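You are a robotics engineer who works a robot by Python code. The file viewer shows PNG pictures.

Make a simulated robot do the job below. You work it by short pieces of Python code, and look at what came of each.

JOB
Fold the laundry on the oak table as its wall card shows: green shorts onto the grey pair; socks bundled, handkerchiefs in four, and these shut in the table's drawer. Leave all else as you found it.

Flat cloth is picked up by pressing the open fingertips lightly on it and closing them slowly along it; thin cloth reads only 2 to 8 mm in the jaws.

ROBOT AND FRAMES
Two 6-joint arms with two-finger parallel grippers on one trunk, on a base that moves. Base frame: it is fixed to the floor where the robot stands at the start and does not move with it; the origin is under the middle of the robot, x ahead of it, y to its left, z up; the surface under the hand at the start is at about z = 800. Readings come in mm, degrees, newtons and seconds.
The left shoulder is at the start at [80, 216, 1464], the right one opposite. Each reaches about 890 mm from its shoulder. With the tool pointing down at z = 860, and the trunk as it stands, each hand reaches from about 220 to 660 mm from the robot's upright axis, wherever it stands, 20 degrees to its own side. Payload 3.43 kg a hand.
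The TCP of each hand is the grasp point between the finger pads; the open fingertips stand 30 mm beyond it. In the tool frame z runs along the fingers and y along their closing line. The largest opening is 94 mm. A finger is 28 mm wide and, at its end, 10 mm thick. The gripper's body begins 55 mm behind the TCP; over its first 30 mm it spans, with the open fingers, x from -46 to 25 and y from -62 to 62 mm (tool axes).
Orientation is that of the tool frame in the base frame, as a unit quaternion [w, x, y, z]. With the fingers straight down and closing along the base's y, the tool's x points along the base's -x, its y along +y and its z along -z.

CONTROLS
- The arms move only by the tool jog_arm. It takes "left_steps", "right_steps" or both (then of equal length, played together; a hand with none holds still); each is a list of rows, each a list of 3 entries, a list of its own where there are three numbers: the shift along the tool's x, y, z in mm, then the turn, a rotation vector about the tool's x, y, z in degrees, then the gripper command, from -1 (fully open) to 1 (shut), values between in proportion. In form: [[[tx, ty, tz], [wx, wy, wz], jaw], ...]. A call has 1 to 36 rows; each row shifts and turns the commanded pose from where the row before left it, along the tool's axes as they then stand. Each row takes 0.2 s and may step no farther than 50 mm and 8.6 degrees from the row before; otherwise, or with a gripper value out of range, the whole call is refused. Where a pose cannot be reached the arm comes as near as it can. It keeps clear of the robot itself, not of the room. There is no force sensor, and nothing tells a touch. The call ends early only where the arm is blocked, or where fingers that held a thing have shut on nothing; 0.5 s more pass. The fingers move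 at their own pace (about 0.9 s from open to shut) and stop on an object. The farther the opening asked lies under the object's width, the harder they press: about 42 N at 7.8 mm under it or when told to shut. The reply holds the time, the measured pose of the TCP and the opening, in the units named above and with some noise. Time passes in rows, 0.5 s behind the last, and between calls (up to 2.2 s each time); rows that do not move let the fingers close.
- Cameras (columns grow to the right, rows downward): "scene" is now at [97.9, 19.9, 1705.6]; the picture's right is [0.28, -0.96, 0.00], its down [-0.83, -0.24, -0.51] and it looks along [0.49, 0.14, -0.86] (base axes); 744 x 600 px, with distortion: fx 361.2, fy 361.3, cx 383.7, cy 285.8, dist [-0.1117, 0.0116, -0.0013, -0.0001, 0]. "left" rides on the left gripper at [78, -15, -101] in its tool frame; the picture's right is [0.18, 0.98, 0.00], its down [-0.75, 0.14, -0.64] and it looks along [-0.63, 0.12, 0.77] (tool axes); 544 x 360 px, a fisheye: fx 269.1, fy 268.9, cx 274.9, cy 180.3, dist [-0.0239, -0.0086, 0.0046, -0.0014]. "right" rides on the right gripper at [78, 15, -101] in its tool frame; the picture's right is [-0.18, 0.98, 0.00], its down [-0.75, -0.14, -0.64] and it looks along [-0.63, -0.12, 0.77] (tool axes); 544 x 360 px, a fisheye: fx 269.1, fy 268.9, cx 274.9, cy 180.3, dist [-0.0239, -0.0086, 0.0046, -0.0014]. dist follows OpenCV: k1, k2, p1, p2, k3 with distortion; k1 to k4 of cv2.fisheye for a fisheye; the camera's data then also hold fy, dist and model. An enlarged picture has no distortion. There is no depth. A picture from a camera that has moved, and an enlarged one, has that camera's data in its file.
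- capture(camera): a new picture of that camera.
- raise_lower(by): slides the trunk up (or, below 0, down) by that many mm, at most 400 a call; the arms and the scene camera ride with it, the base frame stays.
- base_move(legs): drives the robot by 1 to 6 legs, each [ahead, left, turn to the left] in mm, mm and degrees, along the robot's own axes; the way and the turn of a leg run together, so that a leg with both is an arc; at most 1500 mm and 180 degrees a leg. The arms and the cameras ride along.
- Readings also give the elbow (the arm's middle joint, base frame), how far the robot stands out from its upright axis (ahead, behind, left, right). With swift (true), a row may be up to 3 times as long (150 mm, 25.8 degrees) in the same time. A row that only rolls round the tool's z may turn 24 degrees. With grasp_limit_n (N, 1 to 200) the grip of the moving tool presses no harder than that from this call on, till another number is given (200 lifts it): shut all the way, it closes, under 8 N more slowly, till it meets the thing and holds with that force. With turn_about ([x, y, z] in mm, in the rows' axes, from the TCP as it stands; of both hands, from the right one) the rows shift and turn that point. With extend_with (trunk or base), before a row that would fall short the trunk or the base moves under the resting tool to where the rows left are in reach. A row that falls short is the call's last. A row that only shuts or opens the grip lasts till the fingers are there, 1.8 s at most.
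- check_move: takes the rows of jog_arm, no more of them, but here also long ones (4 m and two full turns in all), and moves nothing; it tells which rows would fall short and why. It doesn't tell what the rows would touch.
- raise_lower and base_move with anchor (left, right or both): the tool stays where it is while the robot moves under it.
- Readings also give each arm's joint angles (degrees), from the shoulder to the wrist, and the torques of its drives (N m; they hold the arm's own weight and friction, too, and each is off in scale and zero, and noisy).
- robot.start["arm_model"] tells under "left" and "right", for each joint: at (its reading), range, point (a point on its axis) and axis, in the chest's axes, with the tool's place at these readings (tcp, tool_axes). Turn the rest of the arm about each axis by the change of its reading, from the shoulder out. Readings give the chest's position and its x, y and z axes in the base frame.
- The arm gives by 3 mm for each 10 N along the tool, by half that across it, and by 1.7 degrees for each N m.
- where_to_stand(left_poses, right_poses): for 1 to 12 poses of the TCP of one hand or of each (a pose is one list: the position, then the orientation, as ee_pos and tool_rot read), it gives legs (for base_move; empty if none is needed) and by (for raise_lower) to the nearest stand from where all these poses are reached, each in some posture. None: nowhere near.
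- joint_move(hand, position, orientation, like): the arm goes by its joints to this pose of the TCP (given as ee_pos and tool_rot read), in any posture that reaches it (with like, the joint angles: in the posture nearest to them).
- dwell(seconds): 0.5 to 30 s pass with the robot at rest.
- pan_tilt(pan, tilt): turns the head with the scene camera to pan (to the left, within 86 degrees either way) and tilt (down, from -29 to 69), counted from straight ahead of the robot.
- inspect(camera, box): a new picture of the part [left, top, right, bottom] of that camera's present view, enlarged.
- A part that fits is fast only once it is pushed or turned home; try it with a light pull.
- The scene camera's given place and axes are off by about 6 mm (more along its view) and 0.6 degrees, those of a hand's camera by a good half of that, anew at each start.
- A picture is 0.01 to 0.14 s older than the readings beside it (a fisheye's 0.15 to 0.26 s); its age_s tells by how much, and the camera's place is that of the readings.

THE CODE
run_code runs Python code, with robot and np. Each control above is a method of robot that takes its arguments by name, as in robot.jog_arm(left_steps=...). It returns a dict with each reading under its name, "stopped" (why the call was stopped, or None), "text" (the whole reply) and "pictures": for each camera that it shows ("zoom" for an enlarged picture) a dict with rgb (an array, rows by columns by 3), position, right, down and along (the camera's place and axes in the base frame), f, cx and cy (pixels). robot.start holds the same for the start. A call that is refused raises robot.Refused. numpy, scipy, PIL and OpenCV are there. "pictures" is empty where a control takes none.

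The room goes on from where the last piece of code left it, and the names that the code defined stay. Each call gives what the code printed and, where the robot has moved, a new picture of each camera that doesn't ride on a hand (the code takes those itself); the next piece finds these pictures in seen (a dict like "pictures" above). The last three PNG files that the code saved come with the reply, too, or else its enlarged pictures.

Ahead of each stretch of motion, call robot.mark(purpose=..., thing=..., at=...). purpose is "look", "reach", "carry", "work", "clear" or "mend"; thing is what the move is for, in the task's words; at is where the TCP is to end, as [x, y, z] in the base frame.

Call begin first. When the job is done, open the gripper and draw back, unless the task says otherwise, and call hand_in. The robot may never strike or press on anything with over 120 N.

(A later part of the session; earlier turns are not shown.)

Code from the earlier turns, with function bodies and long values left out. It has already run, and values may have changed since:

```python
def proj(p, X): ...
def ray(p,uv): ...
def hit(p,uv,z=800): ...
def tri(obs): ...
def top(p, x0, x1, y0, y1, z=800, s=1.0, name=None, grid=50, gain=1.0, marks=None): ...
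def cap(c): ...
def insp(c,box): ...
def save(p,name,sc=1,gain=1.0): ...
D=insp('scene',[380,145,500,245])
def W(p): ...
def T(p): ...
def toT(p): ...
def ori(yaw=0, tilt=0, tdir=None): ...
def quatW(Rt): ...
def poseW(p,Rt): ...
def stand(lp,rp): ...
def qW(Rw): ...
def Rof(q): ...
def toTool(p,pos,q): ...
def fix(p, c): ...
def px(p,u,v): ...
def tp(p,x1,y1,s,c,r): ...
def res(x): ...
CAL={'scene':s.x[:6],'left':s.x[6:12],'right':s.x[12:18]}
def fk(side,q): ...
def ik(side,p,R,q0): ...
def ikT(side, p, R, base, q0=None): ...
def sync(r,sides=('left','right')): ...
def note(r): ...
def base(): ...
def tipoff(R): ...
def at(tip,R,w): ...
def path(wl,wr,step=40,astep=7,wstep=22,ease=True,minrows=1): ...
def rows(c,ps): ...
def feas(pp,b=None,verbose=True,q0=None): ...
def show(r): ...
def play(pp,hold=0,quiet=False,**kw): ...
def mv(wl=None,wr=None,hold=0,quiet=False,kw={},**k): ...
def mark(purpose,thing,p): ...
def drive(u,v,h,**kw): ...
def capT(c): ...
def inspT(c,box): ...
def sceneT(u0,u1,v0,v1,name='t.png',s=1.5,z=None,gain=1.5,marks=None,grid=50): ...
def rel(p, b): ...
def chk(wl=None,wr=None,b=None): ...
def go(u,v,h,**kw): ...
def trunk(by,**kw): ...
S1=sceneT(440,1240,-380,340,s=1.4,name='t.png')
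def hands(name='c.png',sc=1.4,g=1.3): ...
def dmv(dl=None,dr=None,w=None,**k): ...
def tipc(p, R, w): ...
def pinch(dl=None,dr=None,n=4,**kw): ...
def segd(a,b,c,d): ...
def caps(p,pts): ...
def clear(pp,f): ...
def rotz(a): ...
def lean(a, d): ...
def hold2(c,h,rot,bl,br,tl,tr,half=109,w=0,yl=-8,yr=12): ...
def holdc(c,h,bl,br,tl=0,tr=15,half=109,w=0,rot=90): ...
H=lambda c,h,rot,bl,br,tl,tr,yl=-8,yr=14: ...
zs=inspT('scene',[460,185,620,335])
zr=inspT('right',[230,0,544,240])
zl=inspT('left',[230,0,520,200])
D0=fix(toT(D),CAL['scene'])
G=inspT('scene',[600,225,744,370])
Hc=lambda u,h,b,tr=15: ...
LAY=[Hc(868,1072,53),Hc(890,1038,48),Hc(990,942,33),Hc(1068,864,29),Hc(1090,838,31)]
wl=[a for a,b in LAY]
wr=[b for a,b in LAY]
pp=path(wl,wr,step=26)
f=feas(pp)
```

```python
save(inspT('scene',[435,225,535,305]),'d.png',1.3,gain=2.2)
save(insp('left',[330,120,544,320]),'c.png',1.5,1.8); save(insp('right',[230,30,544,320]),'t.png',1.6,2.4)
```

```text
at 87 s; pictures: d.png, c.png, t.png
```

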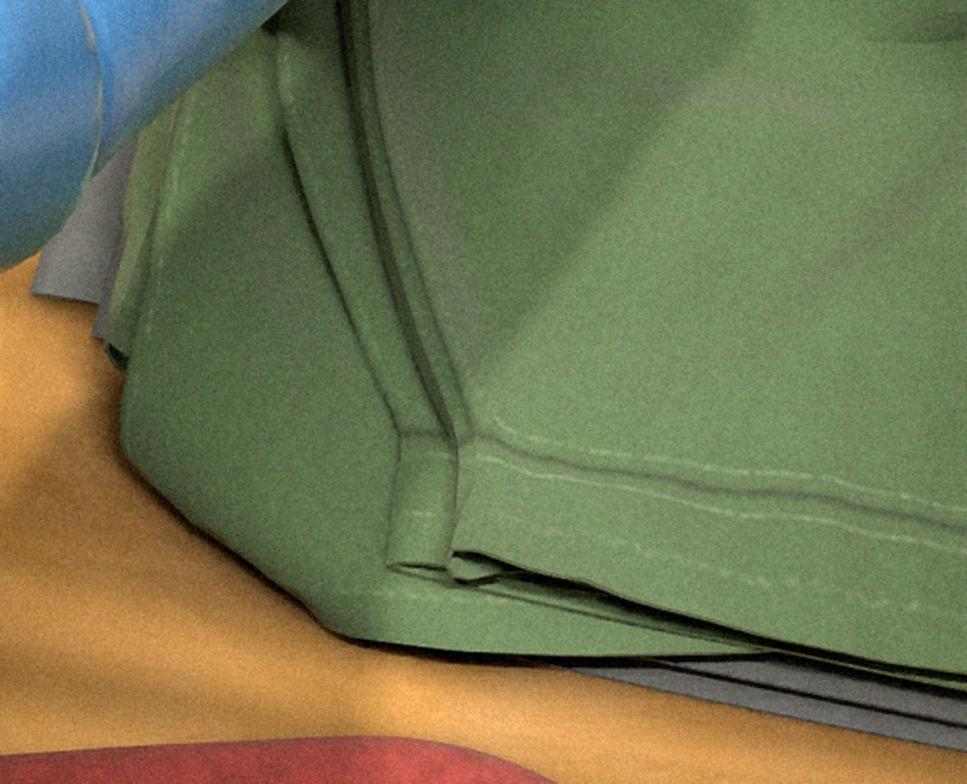

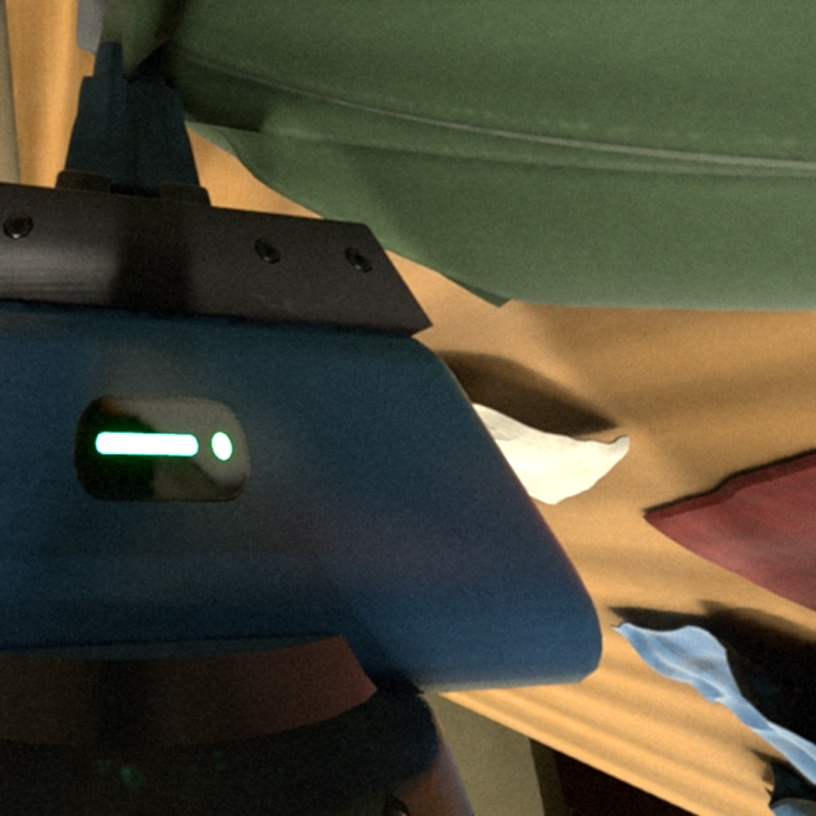

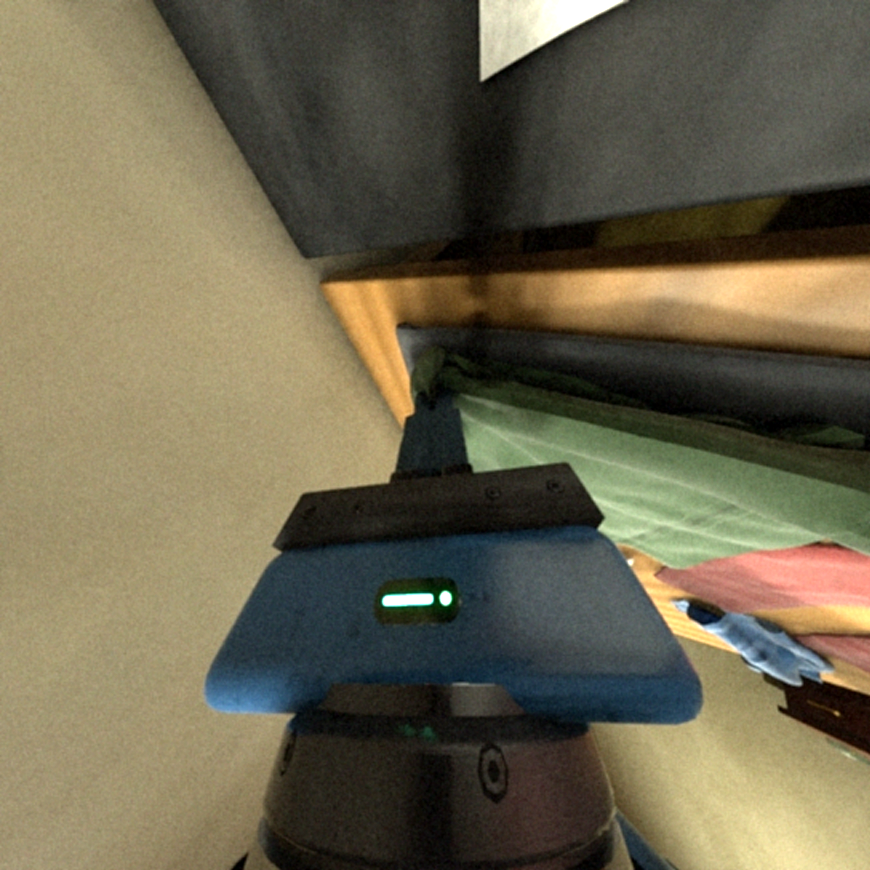

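```python
Hv=lambda u,v,h,b,tr=15: holdc((u,v),h,b,b,tl=0,tr=tr,half=106.5,rot=88)
UP=[Hv(1000,-169,945,33),Hv(880,-160,1062,50),Hv(815,-152,1066,55)]
wl=[a for a,b in UP]; wr=[b for a,b in UP]
pp=path(wl,wr,step=32); f=feas(pp); print(chk(wl,wr))
mark('mend','green shorts, tucked hem corner',wr[-1][0])
play(pp,quiet=True)
DN=[Hv(835,-154,1030,52),Hv(905,-165,1003,43)]
wl=[a for a,b in DN]; wr=[b for a,b in DN]
mv(wl,wr,step=22)
L,R=hands()
save(inspT('scene',[400,170,620,350]),'d.png',1.3,gain=2)
```

```text
left 13 err 0.0 bad [] qmin [-48.  15.  33. -41. -99. 115.] qmax [-23.  52. 129. -16. -58. 122.] dq 17.2 elbz 969 camz 961
right 13 err 0.0 bad [] qmin [   8.    5.   48.   23.  -99. -111.] qmax [ 21.  44. 142.  36. -66. -98.] dq 13.2 elbz 952 camz 943
every row is in reach
left tcp [ 887.7  -44.2 1025.6] tip [ 908.   -50.8 1003.5] err [-0.9  0.4  0.3] rot [-0.2 -0.  -0. ] w 4.3 tq [3.8, 13.77, 0.59, 6.83, -0.98, 0.44, -0.11]
right tcp [ 878.7 -263.9 1027.8] tip [ 900.8 -269.7 1003.8] err [-0.4  1.7  0.8] rot [-0.2 -0.2  0.1] w 3.0 tq [3.5, 15.67, 0.54, 7.15, -0.08, 1.36, 0.0]
t 92.3 stopped None base [ 318.4   38.    -5.4 1309.9]
at 93 s; pictures: scene, c.png, d.png
```

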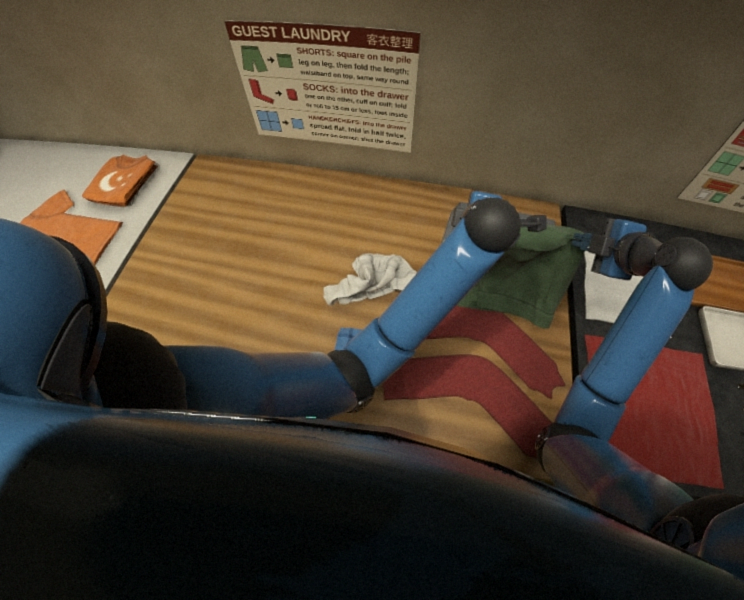

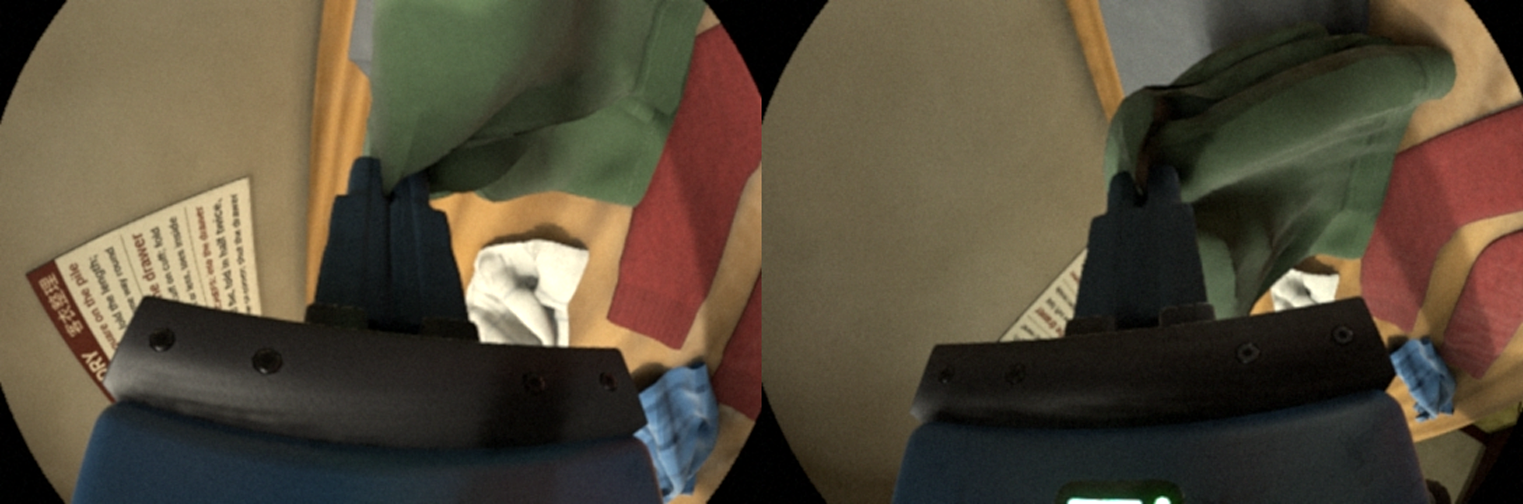

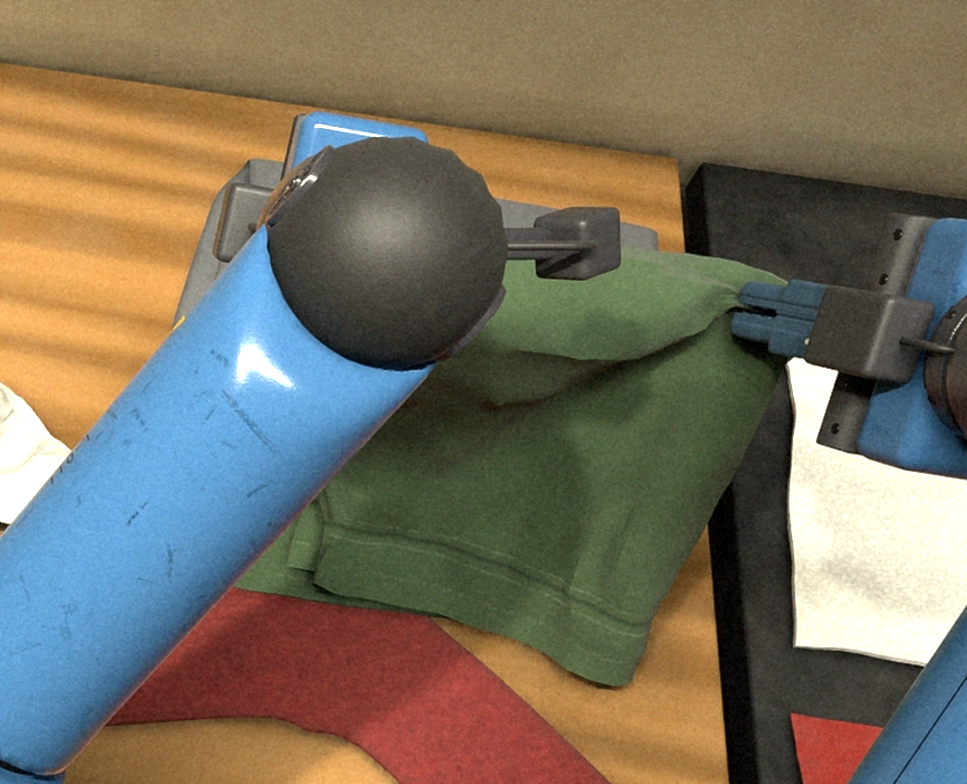

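```python
DN=[Hv(1000,-168,922,33),Hv(1066,-169,860,30),Hv(1097,-169,831,35)]
wl=[a for a,b in DN]; wr=[b for a,b in DN]
feas(path(wl,wr,step=24))
mark('carry','green shorts onto the grey pair',wr[-1][0])
mv(wl,wr,step=24)
L,R=hands()
Z=sceneT(780,1220,-380,100,s=2,z=815,gain=1.8,marks=[(1130,-300),(1140,-34),(868,-293),(957,5)])
```

```text
left 12 err 0.7 bad [] qmin [-35.  24.  12. -26. -95. 118.] qmax [-23.  59. 106. -15. -43. 129.] dq 16.4 elbz 995 camz 937
right 12 err 0.0 bad [] qmin [   8.   17.   39.   23.  -96. -116.] qmax [  14.   46.  116.   28.  -56. -101.] dq 9.1 elbz 975 camz 919
left tcp [1082.2  -49.5  857.5] tip [1099.2  -55.1  832.8] err [-1.7 -1.   1.6] rot [-0.2 -0.2 -0.2] w 4.3 tq [4.71, 20.59, 0.43, 7.18, -0.77, 0.16, -0.16]
right tcp [1073.8 -269.   860.5] tip [1092.4 -274.8  833.7] err [-0.9  0.7  2.7] rot [-0.2 -0.2  0.1] w 3.0 tq [3.44, 24.24, 0.07, 8.09, -0.03, 1.29, 0.03]
t 95.7 stopped None base [ 317.2   38.    -5.4 1310. ]
at 96 s; pictures: scene, c.png, t.png
```

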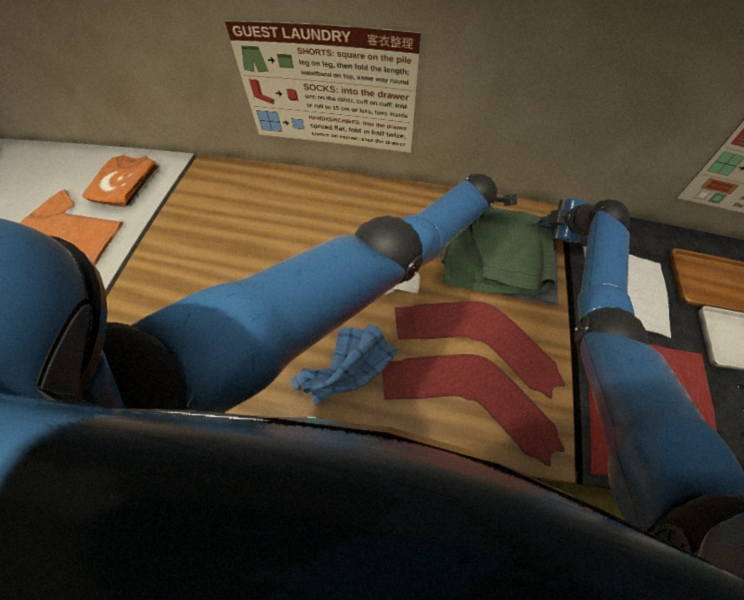

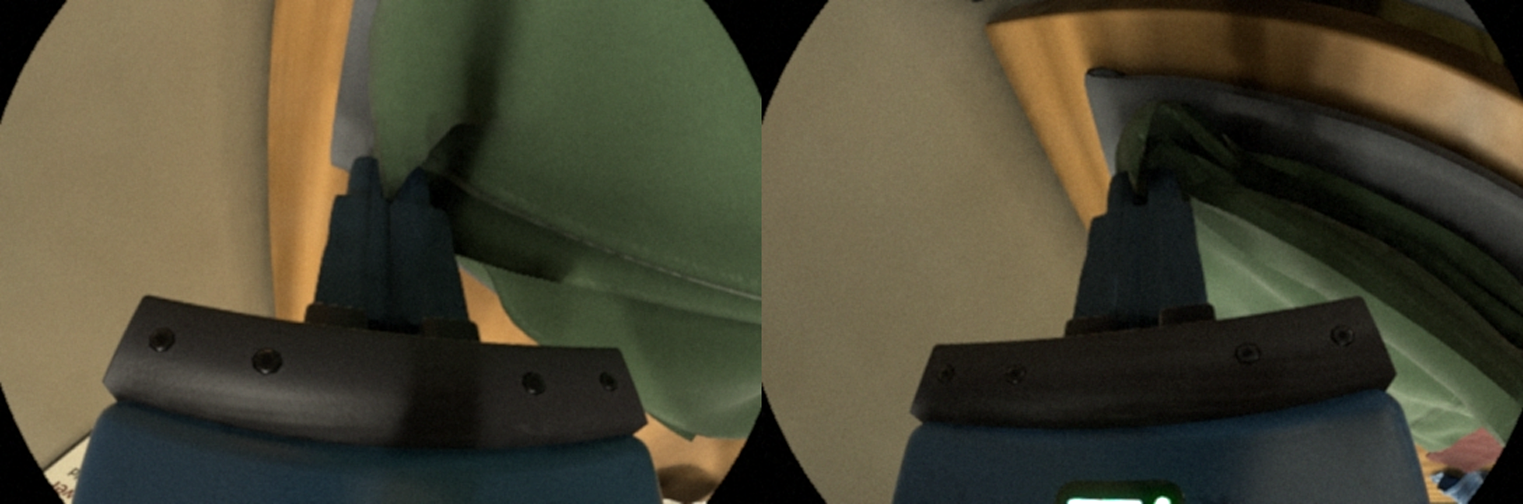

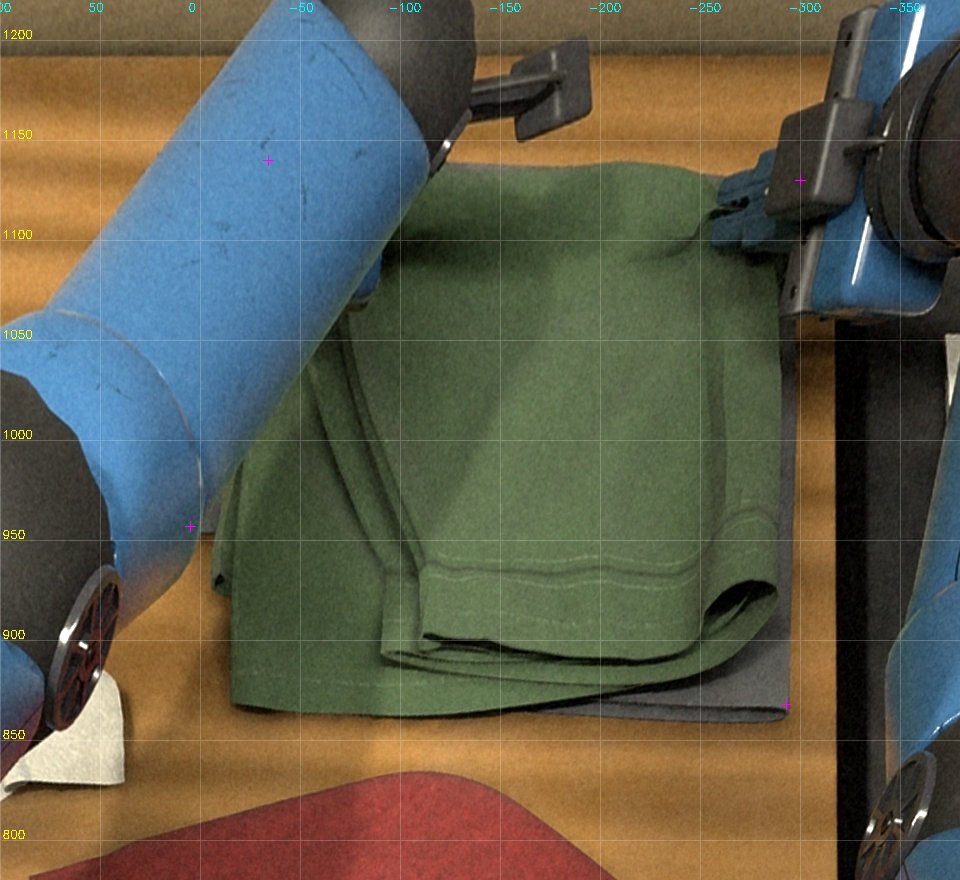

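```python
Hw=lambda u,v,h,b,w,half=106.5: holdc((u,v),h,b,b,tl=0,tr=15,half=half,rot=88,w=w)
a=Hw(1099,-169,836,37,30)
mark('clear','green shorts',[1000,-290,930])
mv([a[0]],[a[1]],hold=1,quiet=True)
seq=[Hw(1112,-169,850,42,34),Hw(1100,-169,885,40,40)]
wl=[a for a,b in seq]+[tipc((930,130,930),ori(60,30,0),40)]; wr=[b for a,b in seq]+[tipc((930,-310,930),ori(60,30,0),40)]
feas(path(wl,wr,step=[14,22,42]))
mv(wl,wr,step=[14,22,42])
Z=sceneT(780,1220,-380,100,s=2,z=815,gain=1.8,marks=[(1130,-300),(1140,-34),(868,-293),(957,5)])
L,R=hands()
```

```text
left 13 err 0.0 bad [] qmin [-23.  16.  20. -27. -98.  73.] qmax [-11.  56. 111.  -8. -44. 130.] dq 8.9 elbz 972 camz 940
right 13 err 0.0 bad [] qmin [   7.   22.   41.    8.  -95. -119.] qmax [ 11.  45. 102.  31. -53. -73.] dq 6.5 elbz 987 camz 923
left tcp [914.3 130.5 955.8] tip [923.3 118.3 926.3] err [-0.7  0.5 -0.2] rot [-0.3 -0.3  0.1] w 38.6 tq [1.15, 12.25, 0.57, 6.42, -0.11, 0.42, -0.1]
right tcp [ 915.4 -308.9  957.1] tip [ 924.3 -321.   927.6] err [0.4 1.1 1.1] rot [-0.3 -0.2  0.1] w 39.2 tq [1.01, 17.57, 0.44, 7.44, 0.39, 0.6, -0.02]
t 99.9 stopped None base [ 318.2   38.    -5.4 1309.9]
at 100 s; pictures: scene, t.png, c.png
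```

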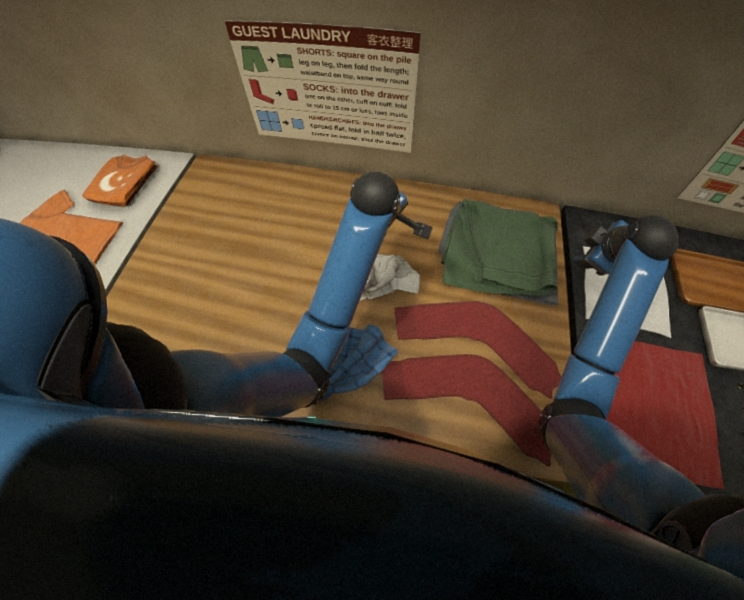

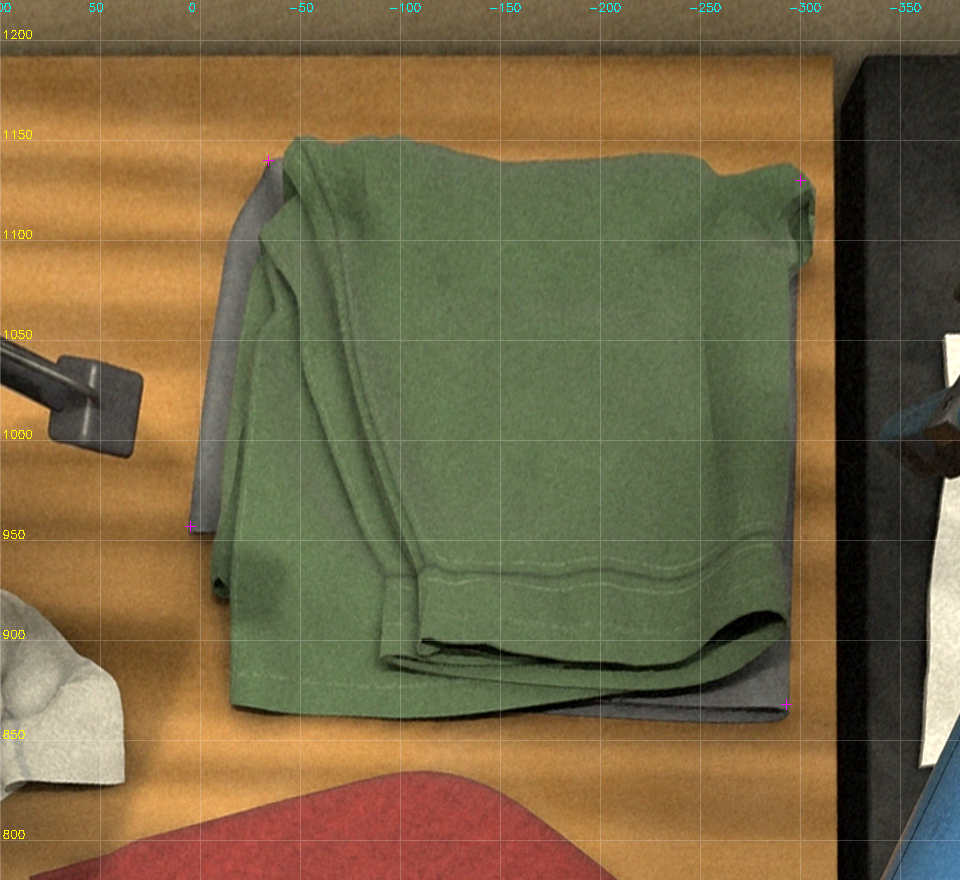

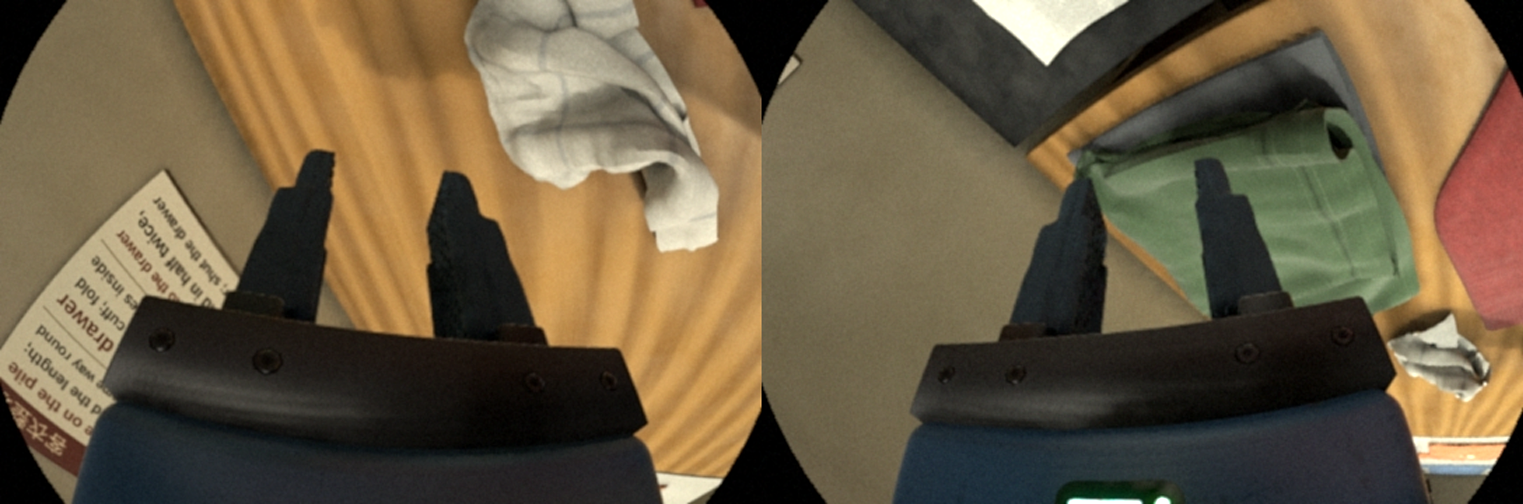

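```python
save(inspT('scene',[428,225,498,295]),'d.png',1.3,gain=2.0)
save(inspT('scene',[430,185,580,315]),'t.png',1.5,gain=2.0)
save(insp('right',[200,10,500,250]),'c.png',1.8,1.6)
```

```text
at 100 s; pictures: d.png, t.png, c.png
```

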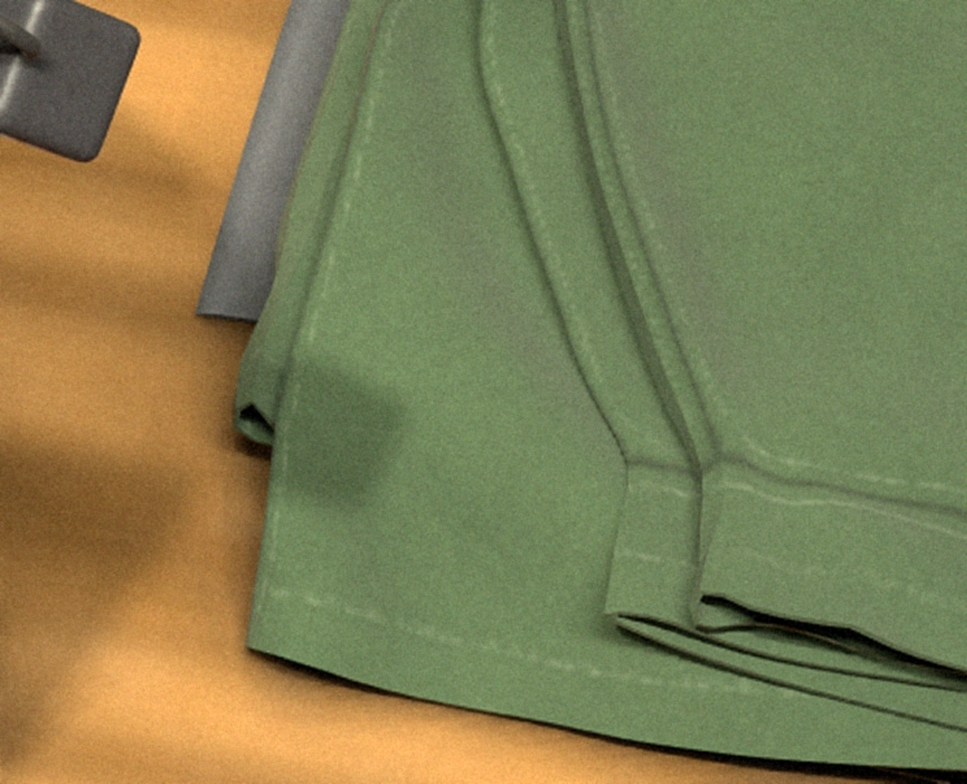

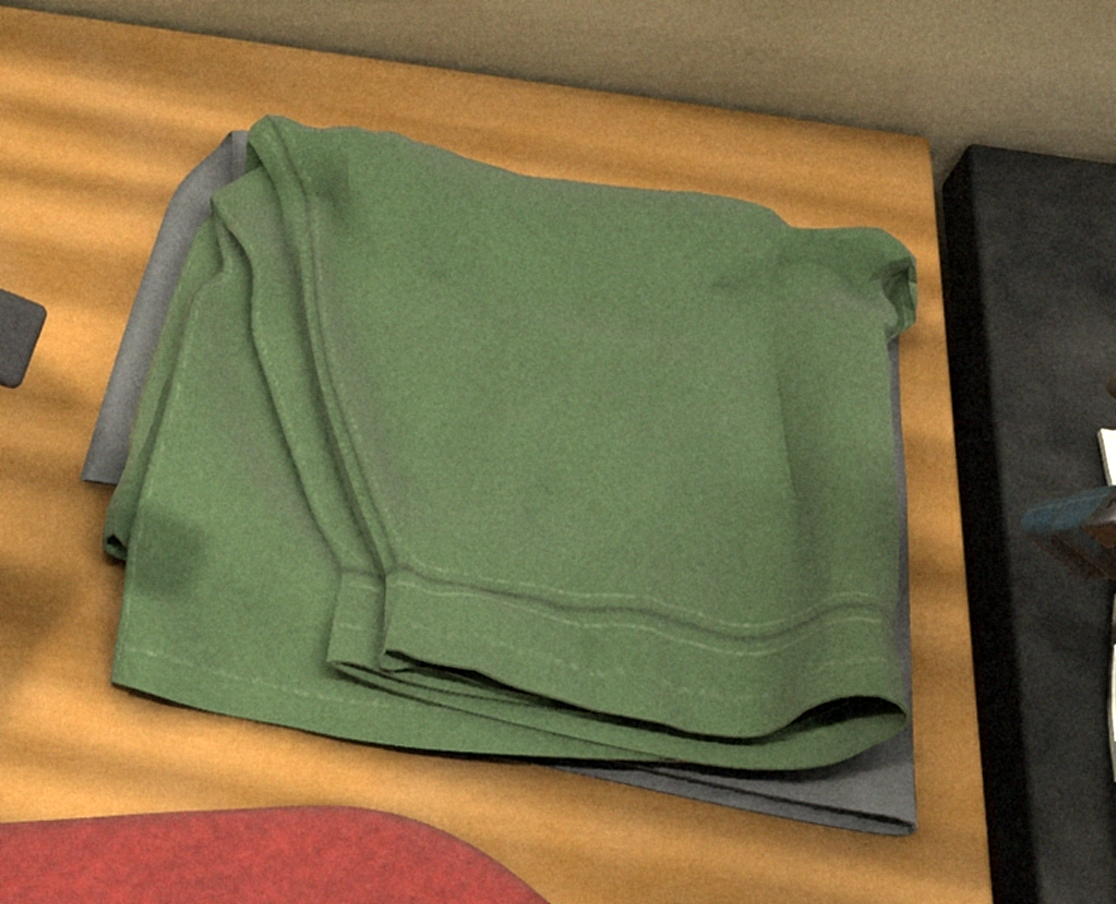

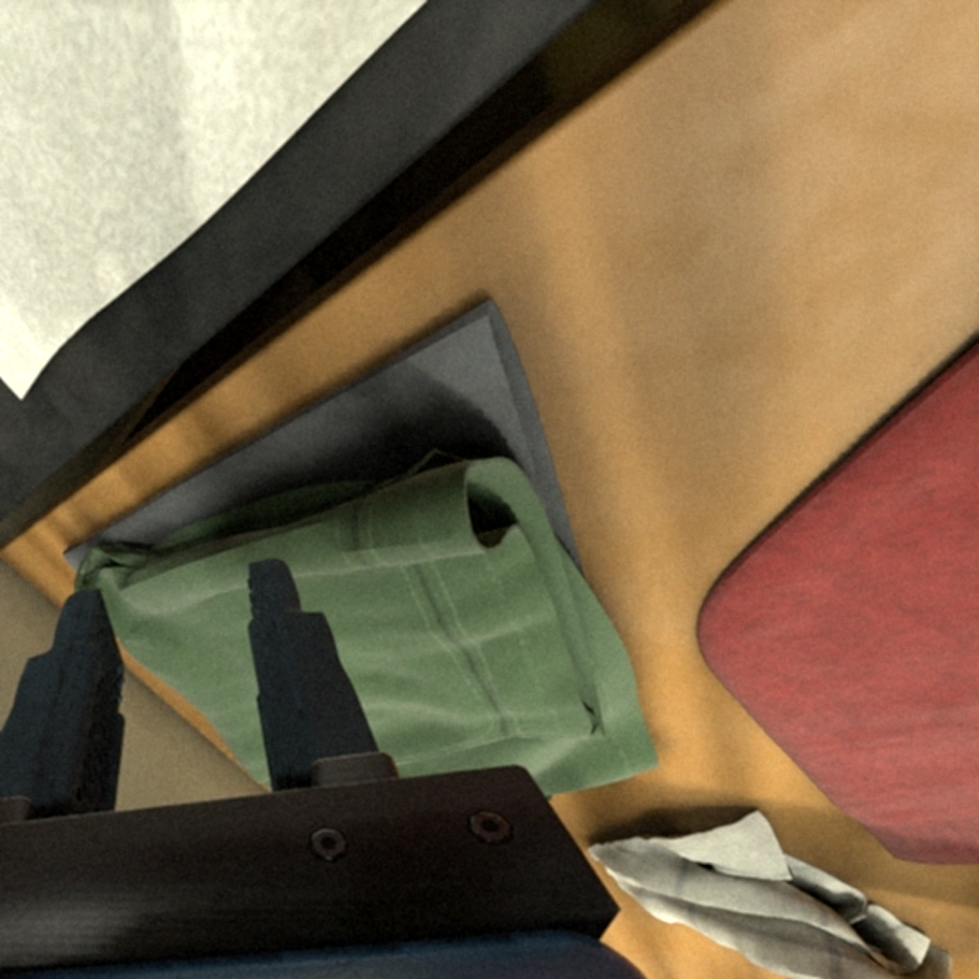

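```python
zs=inspT('scene',[430,185,580,315]); zr=inspT('right',[200,10,500,250])
for nm,a,b in (('loop right',(905,716),(478,459)),('loop top',(865,698),(467,505)),('loop left',(790,738),(490,548)),('waist corner',(385,655),(592,708)),('hem corner',(112,684),(657,766)),('grey nr',(914,822),(487,301)),('fold right',(914,262),(80,585))):
    X,e=tri([(zs,np.array(a)/1.5),(zr,np.array(b)/1.8)]); print(nm,X.round(1),e)
print(hit(zs,np.array([[105,545],[125,560],[135,450],[128,540]])/1.5,808))
```

```text
loop right [ 875.2 -274.9  856.2] [array([1.6, 9.5]), array([-7.4,  7.5])]
loop top [ 881.7 -261.7  856.2] [array([0.6, 6. ]), array([-4.4,  4.1])]
loop left [ 876.2 -239.8  847.2] [array([-0.6, -9.9]), array([ 7.3, -5.9])]
waist corner [ 883.1 -108.   830. ] [array([0.1, 8.1]), array([-4.8,  2.9])]
hem corner [870.3 -16.8 806.4] [array([0.1, 2.9]), array([-1.6,  0.8])]
grey nr [ 868.2 -298.6  806.3] [array([1.7, 4.7]), array([-3.6,  5. ])]
fold right [1094.2 -293.1  842.4] [array([-2. ,  2.7]), array([-1.4,  0.7])]
[[930.43663764  -7.2836792  808.        ]
 [925.22993122 -15.30879574 808.        ]
 [975.97240236 -13.62313332 808.        ]
 [934.33394693 -15.44130472 808.        ]]
at 100 s; pictures: 280_zoom.png, 281_zoom.png
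```

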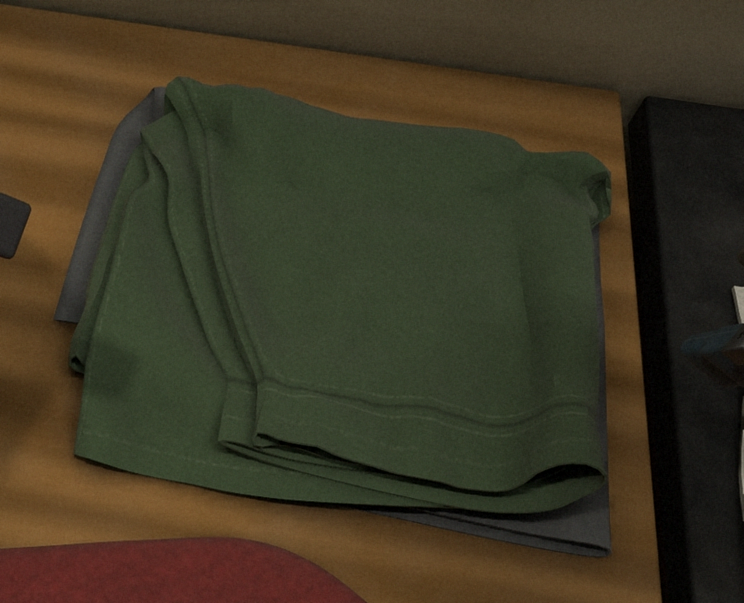

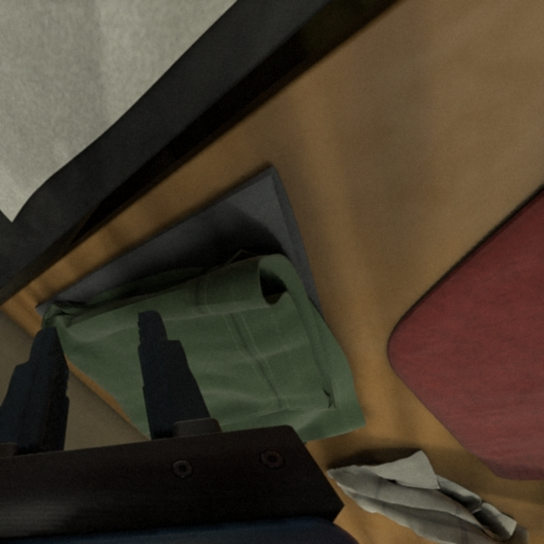

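```python
mark('work','green shorts, smooth on the pile',[945,-264,855])
wl=[at((938,10,865),ori(85,12),0),at((938,-10,835),ori(90,8),0)]
wr=[tipc((940,-275,895),ori(85,8,0),70),tipc((945,-264,872),ori(90,0),80)]
pp=path(wl,wr,step=[36,20]); f=feas(pp); clear(pp,f)
play(pp)
L,R=hands()
top(L,860,1020,-80,80,z=808,s=5,gain=1.5,grid=10,name='t.png',marks=[(938,-11)]);
```

```text
left 9 err 0.0 bad [] qmin [ -22.   18.   56.  -14. -108.   76.] qmax [ -13.   42.  108.   -7. -100.  117.] dq 9.4 elbz 977 camz 956
right 9 err 0.0 bad [] qmin [   3.   23.   67.   -0. -107.  -98.] qmax [ 10.  39. 101.   8. -97. -75.] dq 6.8 elbz 990 camz 1003
clearance [264, 231, 201, 175, 153, 135, 119, 108, 103] (5, 3)
left tcp [9.371e+02 3.000e-01 8.669e+02] tip [937.1  -9.4 835.2] err [-0.9  0.6  0.2] rot [0.  0.2 0.1] w 0.0 tq [1.17, 18.16, 0.26, 7.1, -0.01, -0.07, -0.1]
right tcp [ 944.3 -263.5  903.3] tip [ 944.3 -263.5  873.3] err [-0.7  0.5  1.3] rot [-0.  -0.2  0. ] w 79.9 tq [1.42, 21.44, 0.28, 7.41, 0.42, 0.23, 0.1]
t 102.3 stopped None base [ 318.1   38.    -5.4 1309.9]
at 102 s; pictures: scene, c.png, t.png
```

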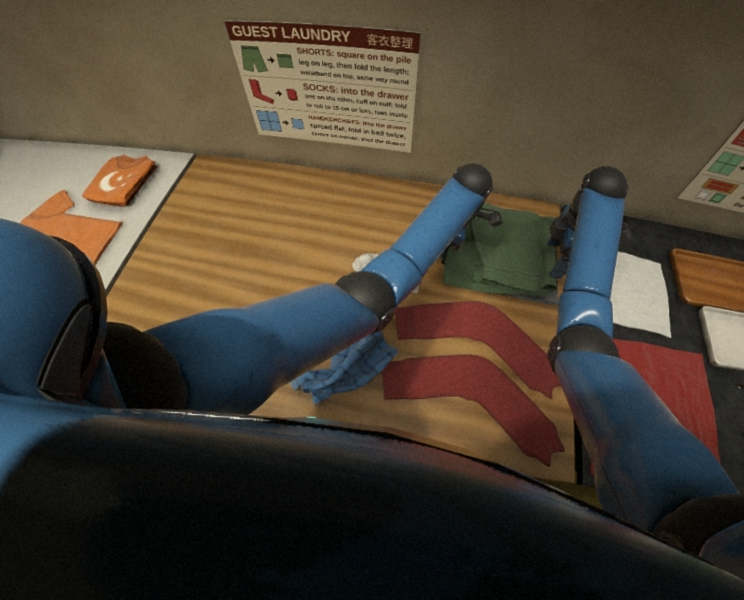

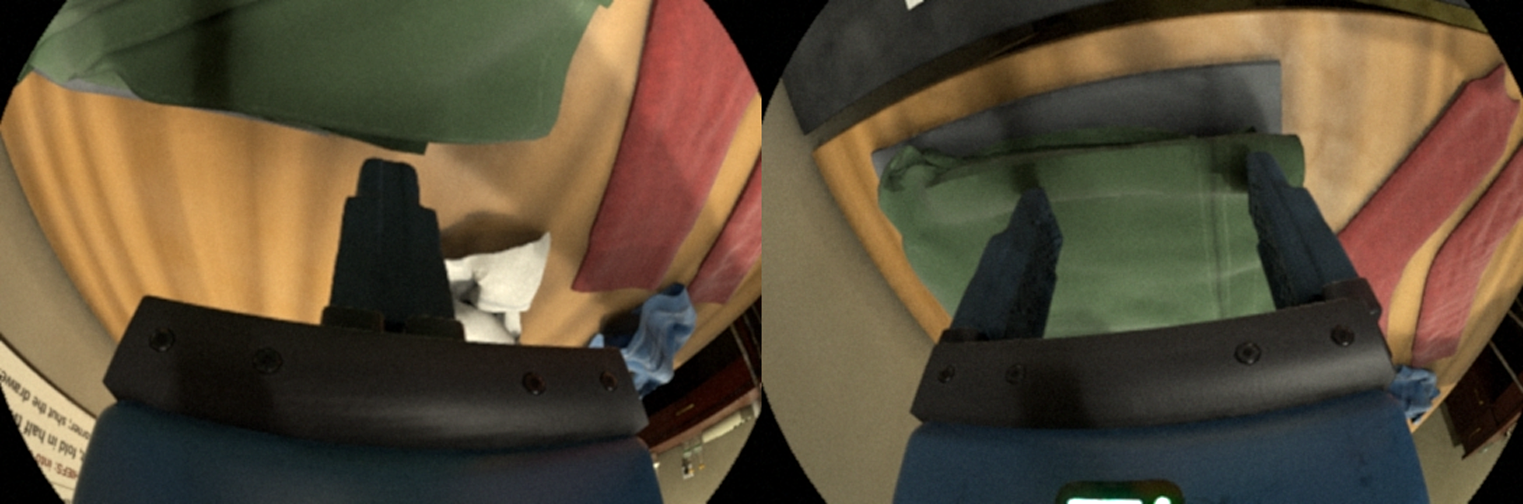

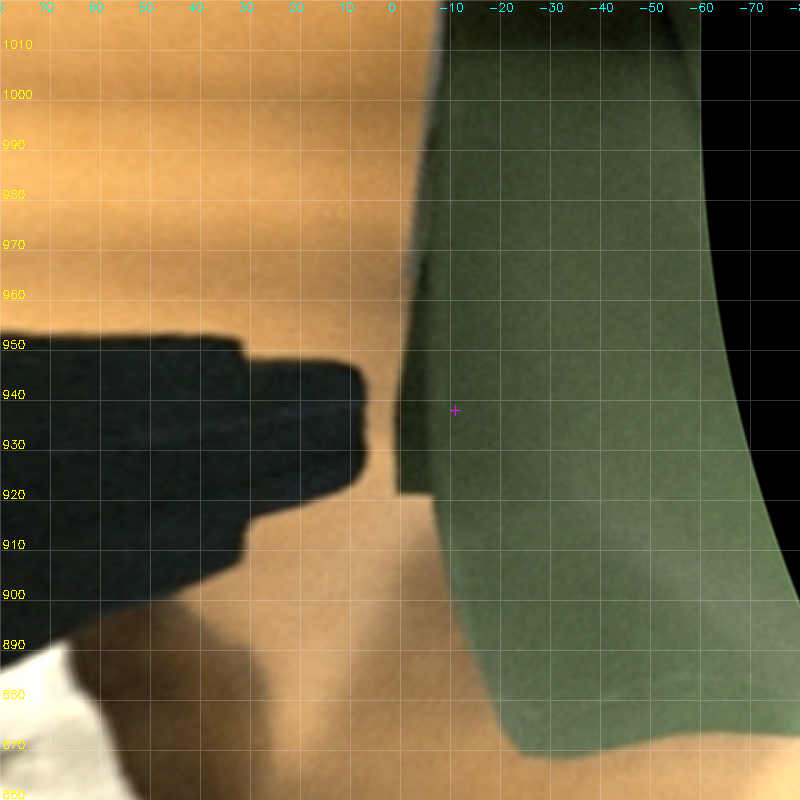

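```python
wl=[at((933,-11.5,822),ori(90,5),0),at((933,-13,801.3),ori(90,5),0)]
wr=[tipc((945,-264,848),ori(90,0),80),tipc((945,-268,824),ori(90,0),80)]
mv(wl,wr,step=11)
L,R=hands()
save(insp('left',[190,40,400,180]),'d.png',1.5,2)
```

```text
left tcp [932.4  -1.2 833.2] tip [932.4 -12.6 802.1] err [-0.6  0.4  0.8] rot [-0.   0.2  0.1] w 0.0 tq [1.5, 17.17, 0.65, 7.0, 0.09, -0.06, -0.14]
right tcp [ 944.8 -266.9  856. ] tip [ 944.8 -266.9  826. ] err [-0.2  1.1  2. ] rot [ 0.1 -0.2  0. ] w 79.9 tq [2.09, 20.32, 0.16, 6.82, 0.29, 0.24, 0.0]
t 104.0 stopped None base [ 317.6   38.5   -5.4 1310. ]
at 104 s; pictures: scene, c.png, d.png
```

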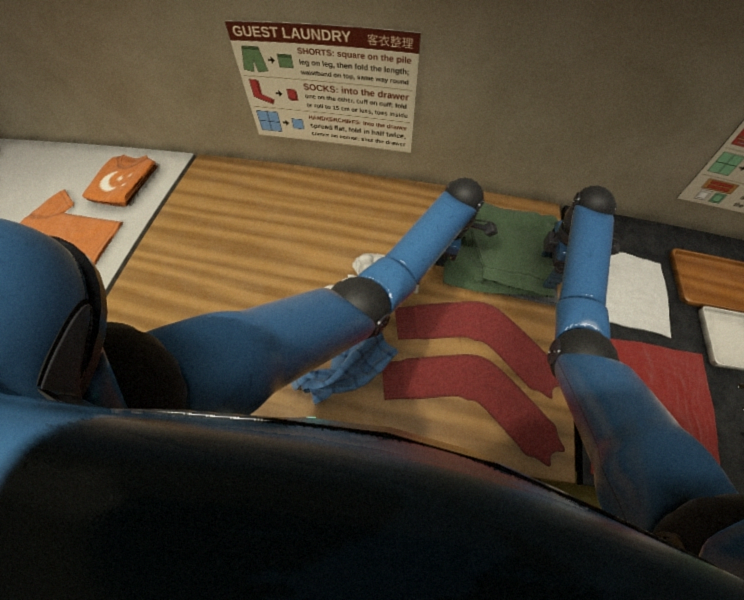

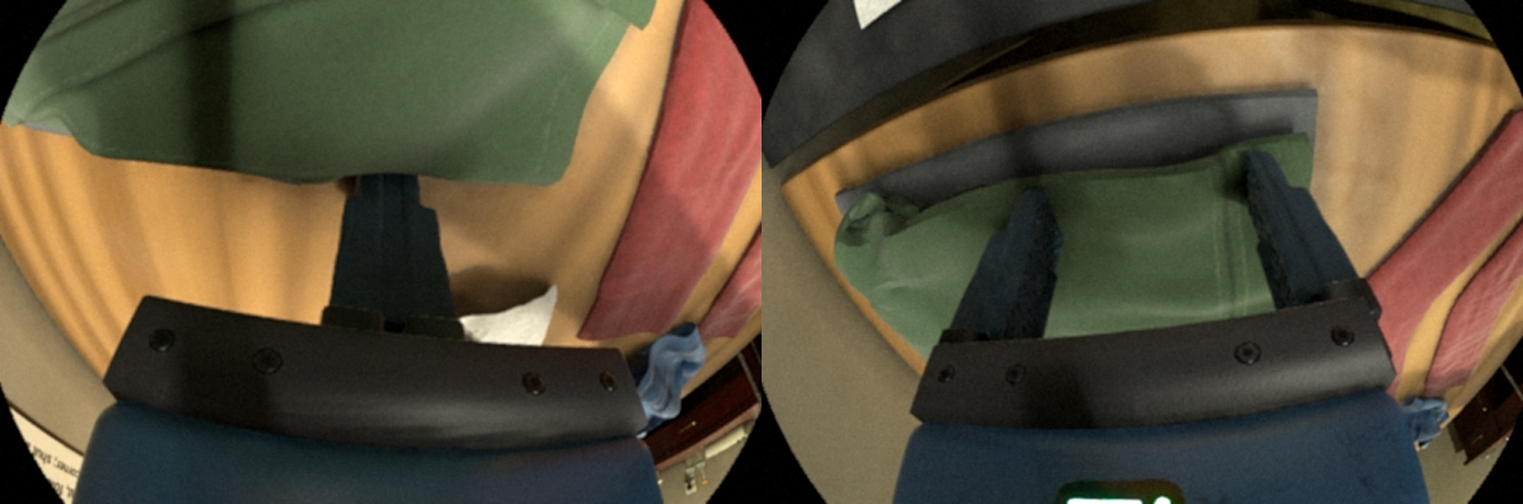

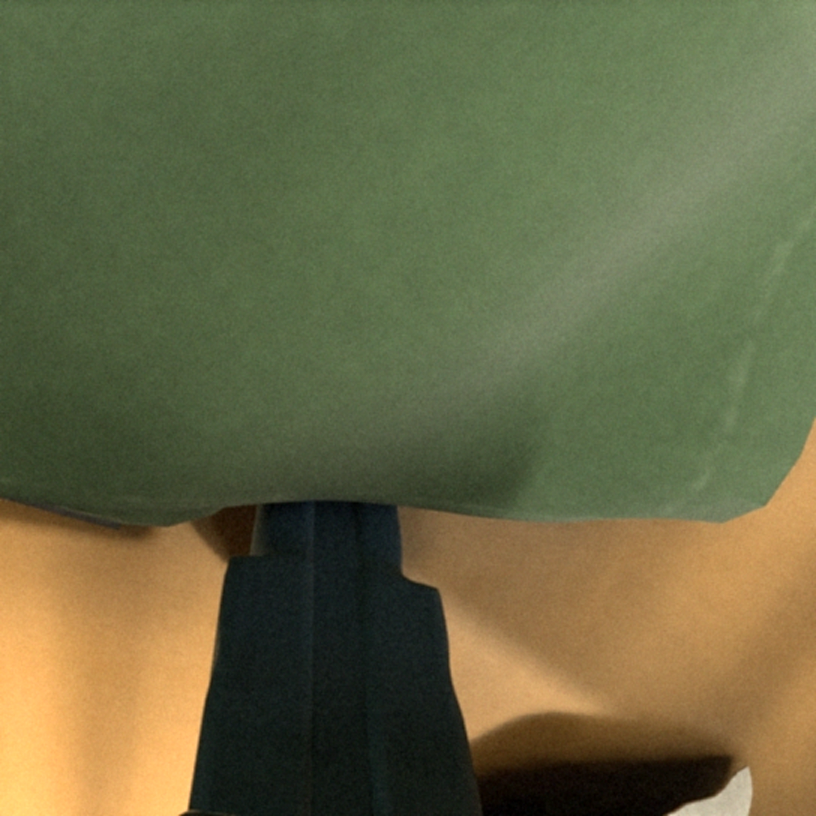

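```python
save(inspT('scene',[428,235,498,305]),'d.png',1.3,gain=2.2)
```

```text
at 104 s; pictures: d.png
```

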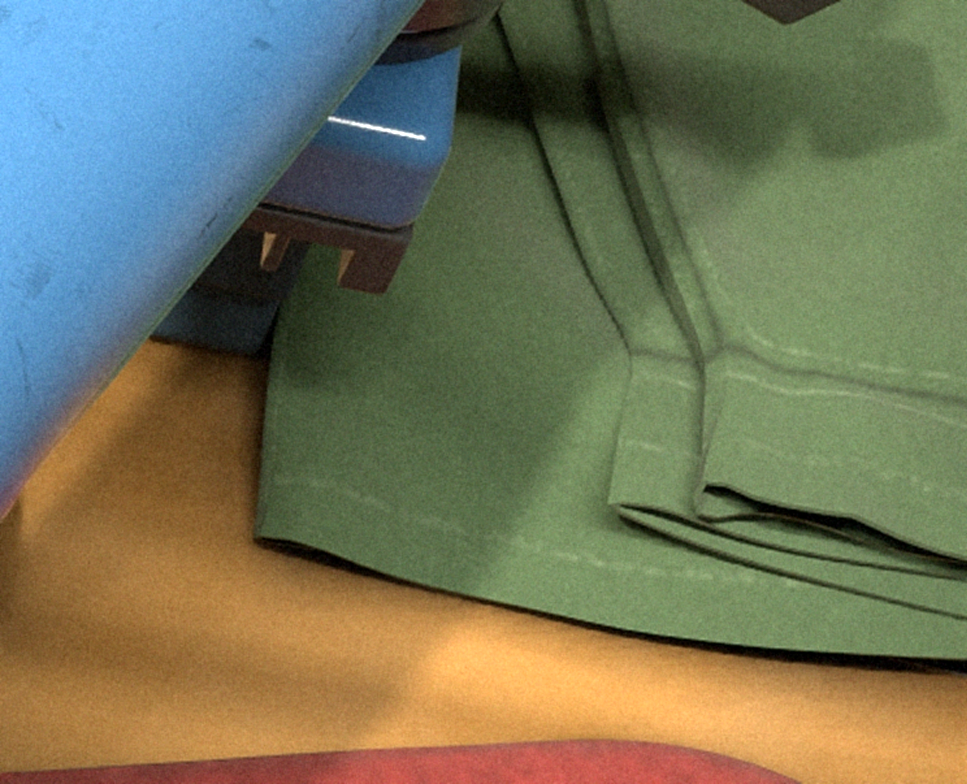

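```python
mv([at((932,-14,800.2),ori(90,5),0),at((895,-14,800.2),ori(90,5),0)],None,step=9)
mark('clear','green shorts',[880,60,900])
wl=[at((895,-6,830),ori(90,6),0),at((890,30,880),ori(90,14,20),20)]
wr=[tipc((945,-272,865),ori(90,2),80),tipc((900,-290,895),ori(80,14,10),60)]
mv(wl,wr,step=24)
Z=sceneT(780,1220,-380,100,s=2,z=815,gain=1.8,marks=[(1130,-300),(1140,-34),(868,-293),(957,5)])
L,R=hands()
```

```text
left tcp [894.2  -2.9 831.4] tip [894.2 -14.2 800.3] err [-0.8 -0.2  0.1] rot [ 0.  -0.1  0. ] w 0.0 tq [1.79, 16.93, 0.69, 7.09, -0.03, -0.1, -0.12]
right tcp [ 945.1 -267.1  856.1] tip [ 945.1 -267.1  826.1] err [0.1 0.9 2.1] rot [ 0.1 -0.2  0. ] w 79.9 tq [1.29, 21.13, 0.13, 7.24, 0.22, 0.21, 0.06]
t 105.4 stopped None base [ 317.8   38.4   -5.4 1309.9]
left tcp [882.6  42.5 910.2] tip [889.6  31.  879.9] err [-0.4  1.  -0.1] rot [-0.1  0.2  0.3] w 20.0 tq [1.87, 13.98, 0.65, 6.36, -0.07, 0.06, -0.11]
right tcp [ 893.5 -290.1  924.8] tip [ 898.3 -302.6  894.5] err [0.6 1.2 0.7] rot [-0.2 -0.1  0.3] w 60.5 tq [1.14, 18.08, 0.11, 7.6, 0.37, 0.34, -0.02]
t 107.2 stopped None base [ 318.8   37.9   -5.4 1309.9]
at 107 s; pictures: scene, t.png, c.png
```

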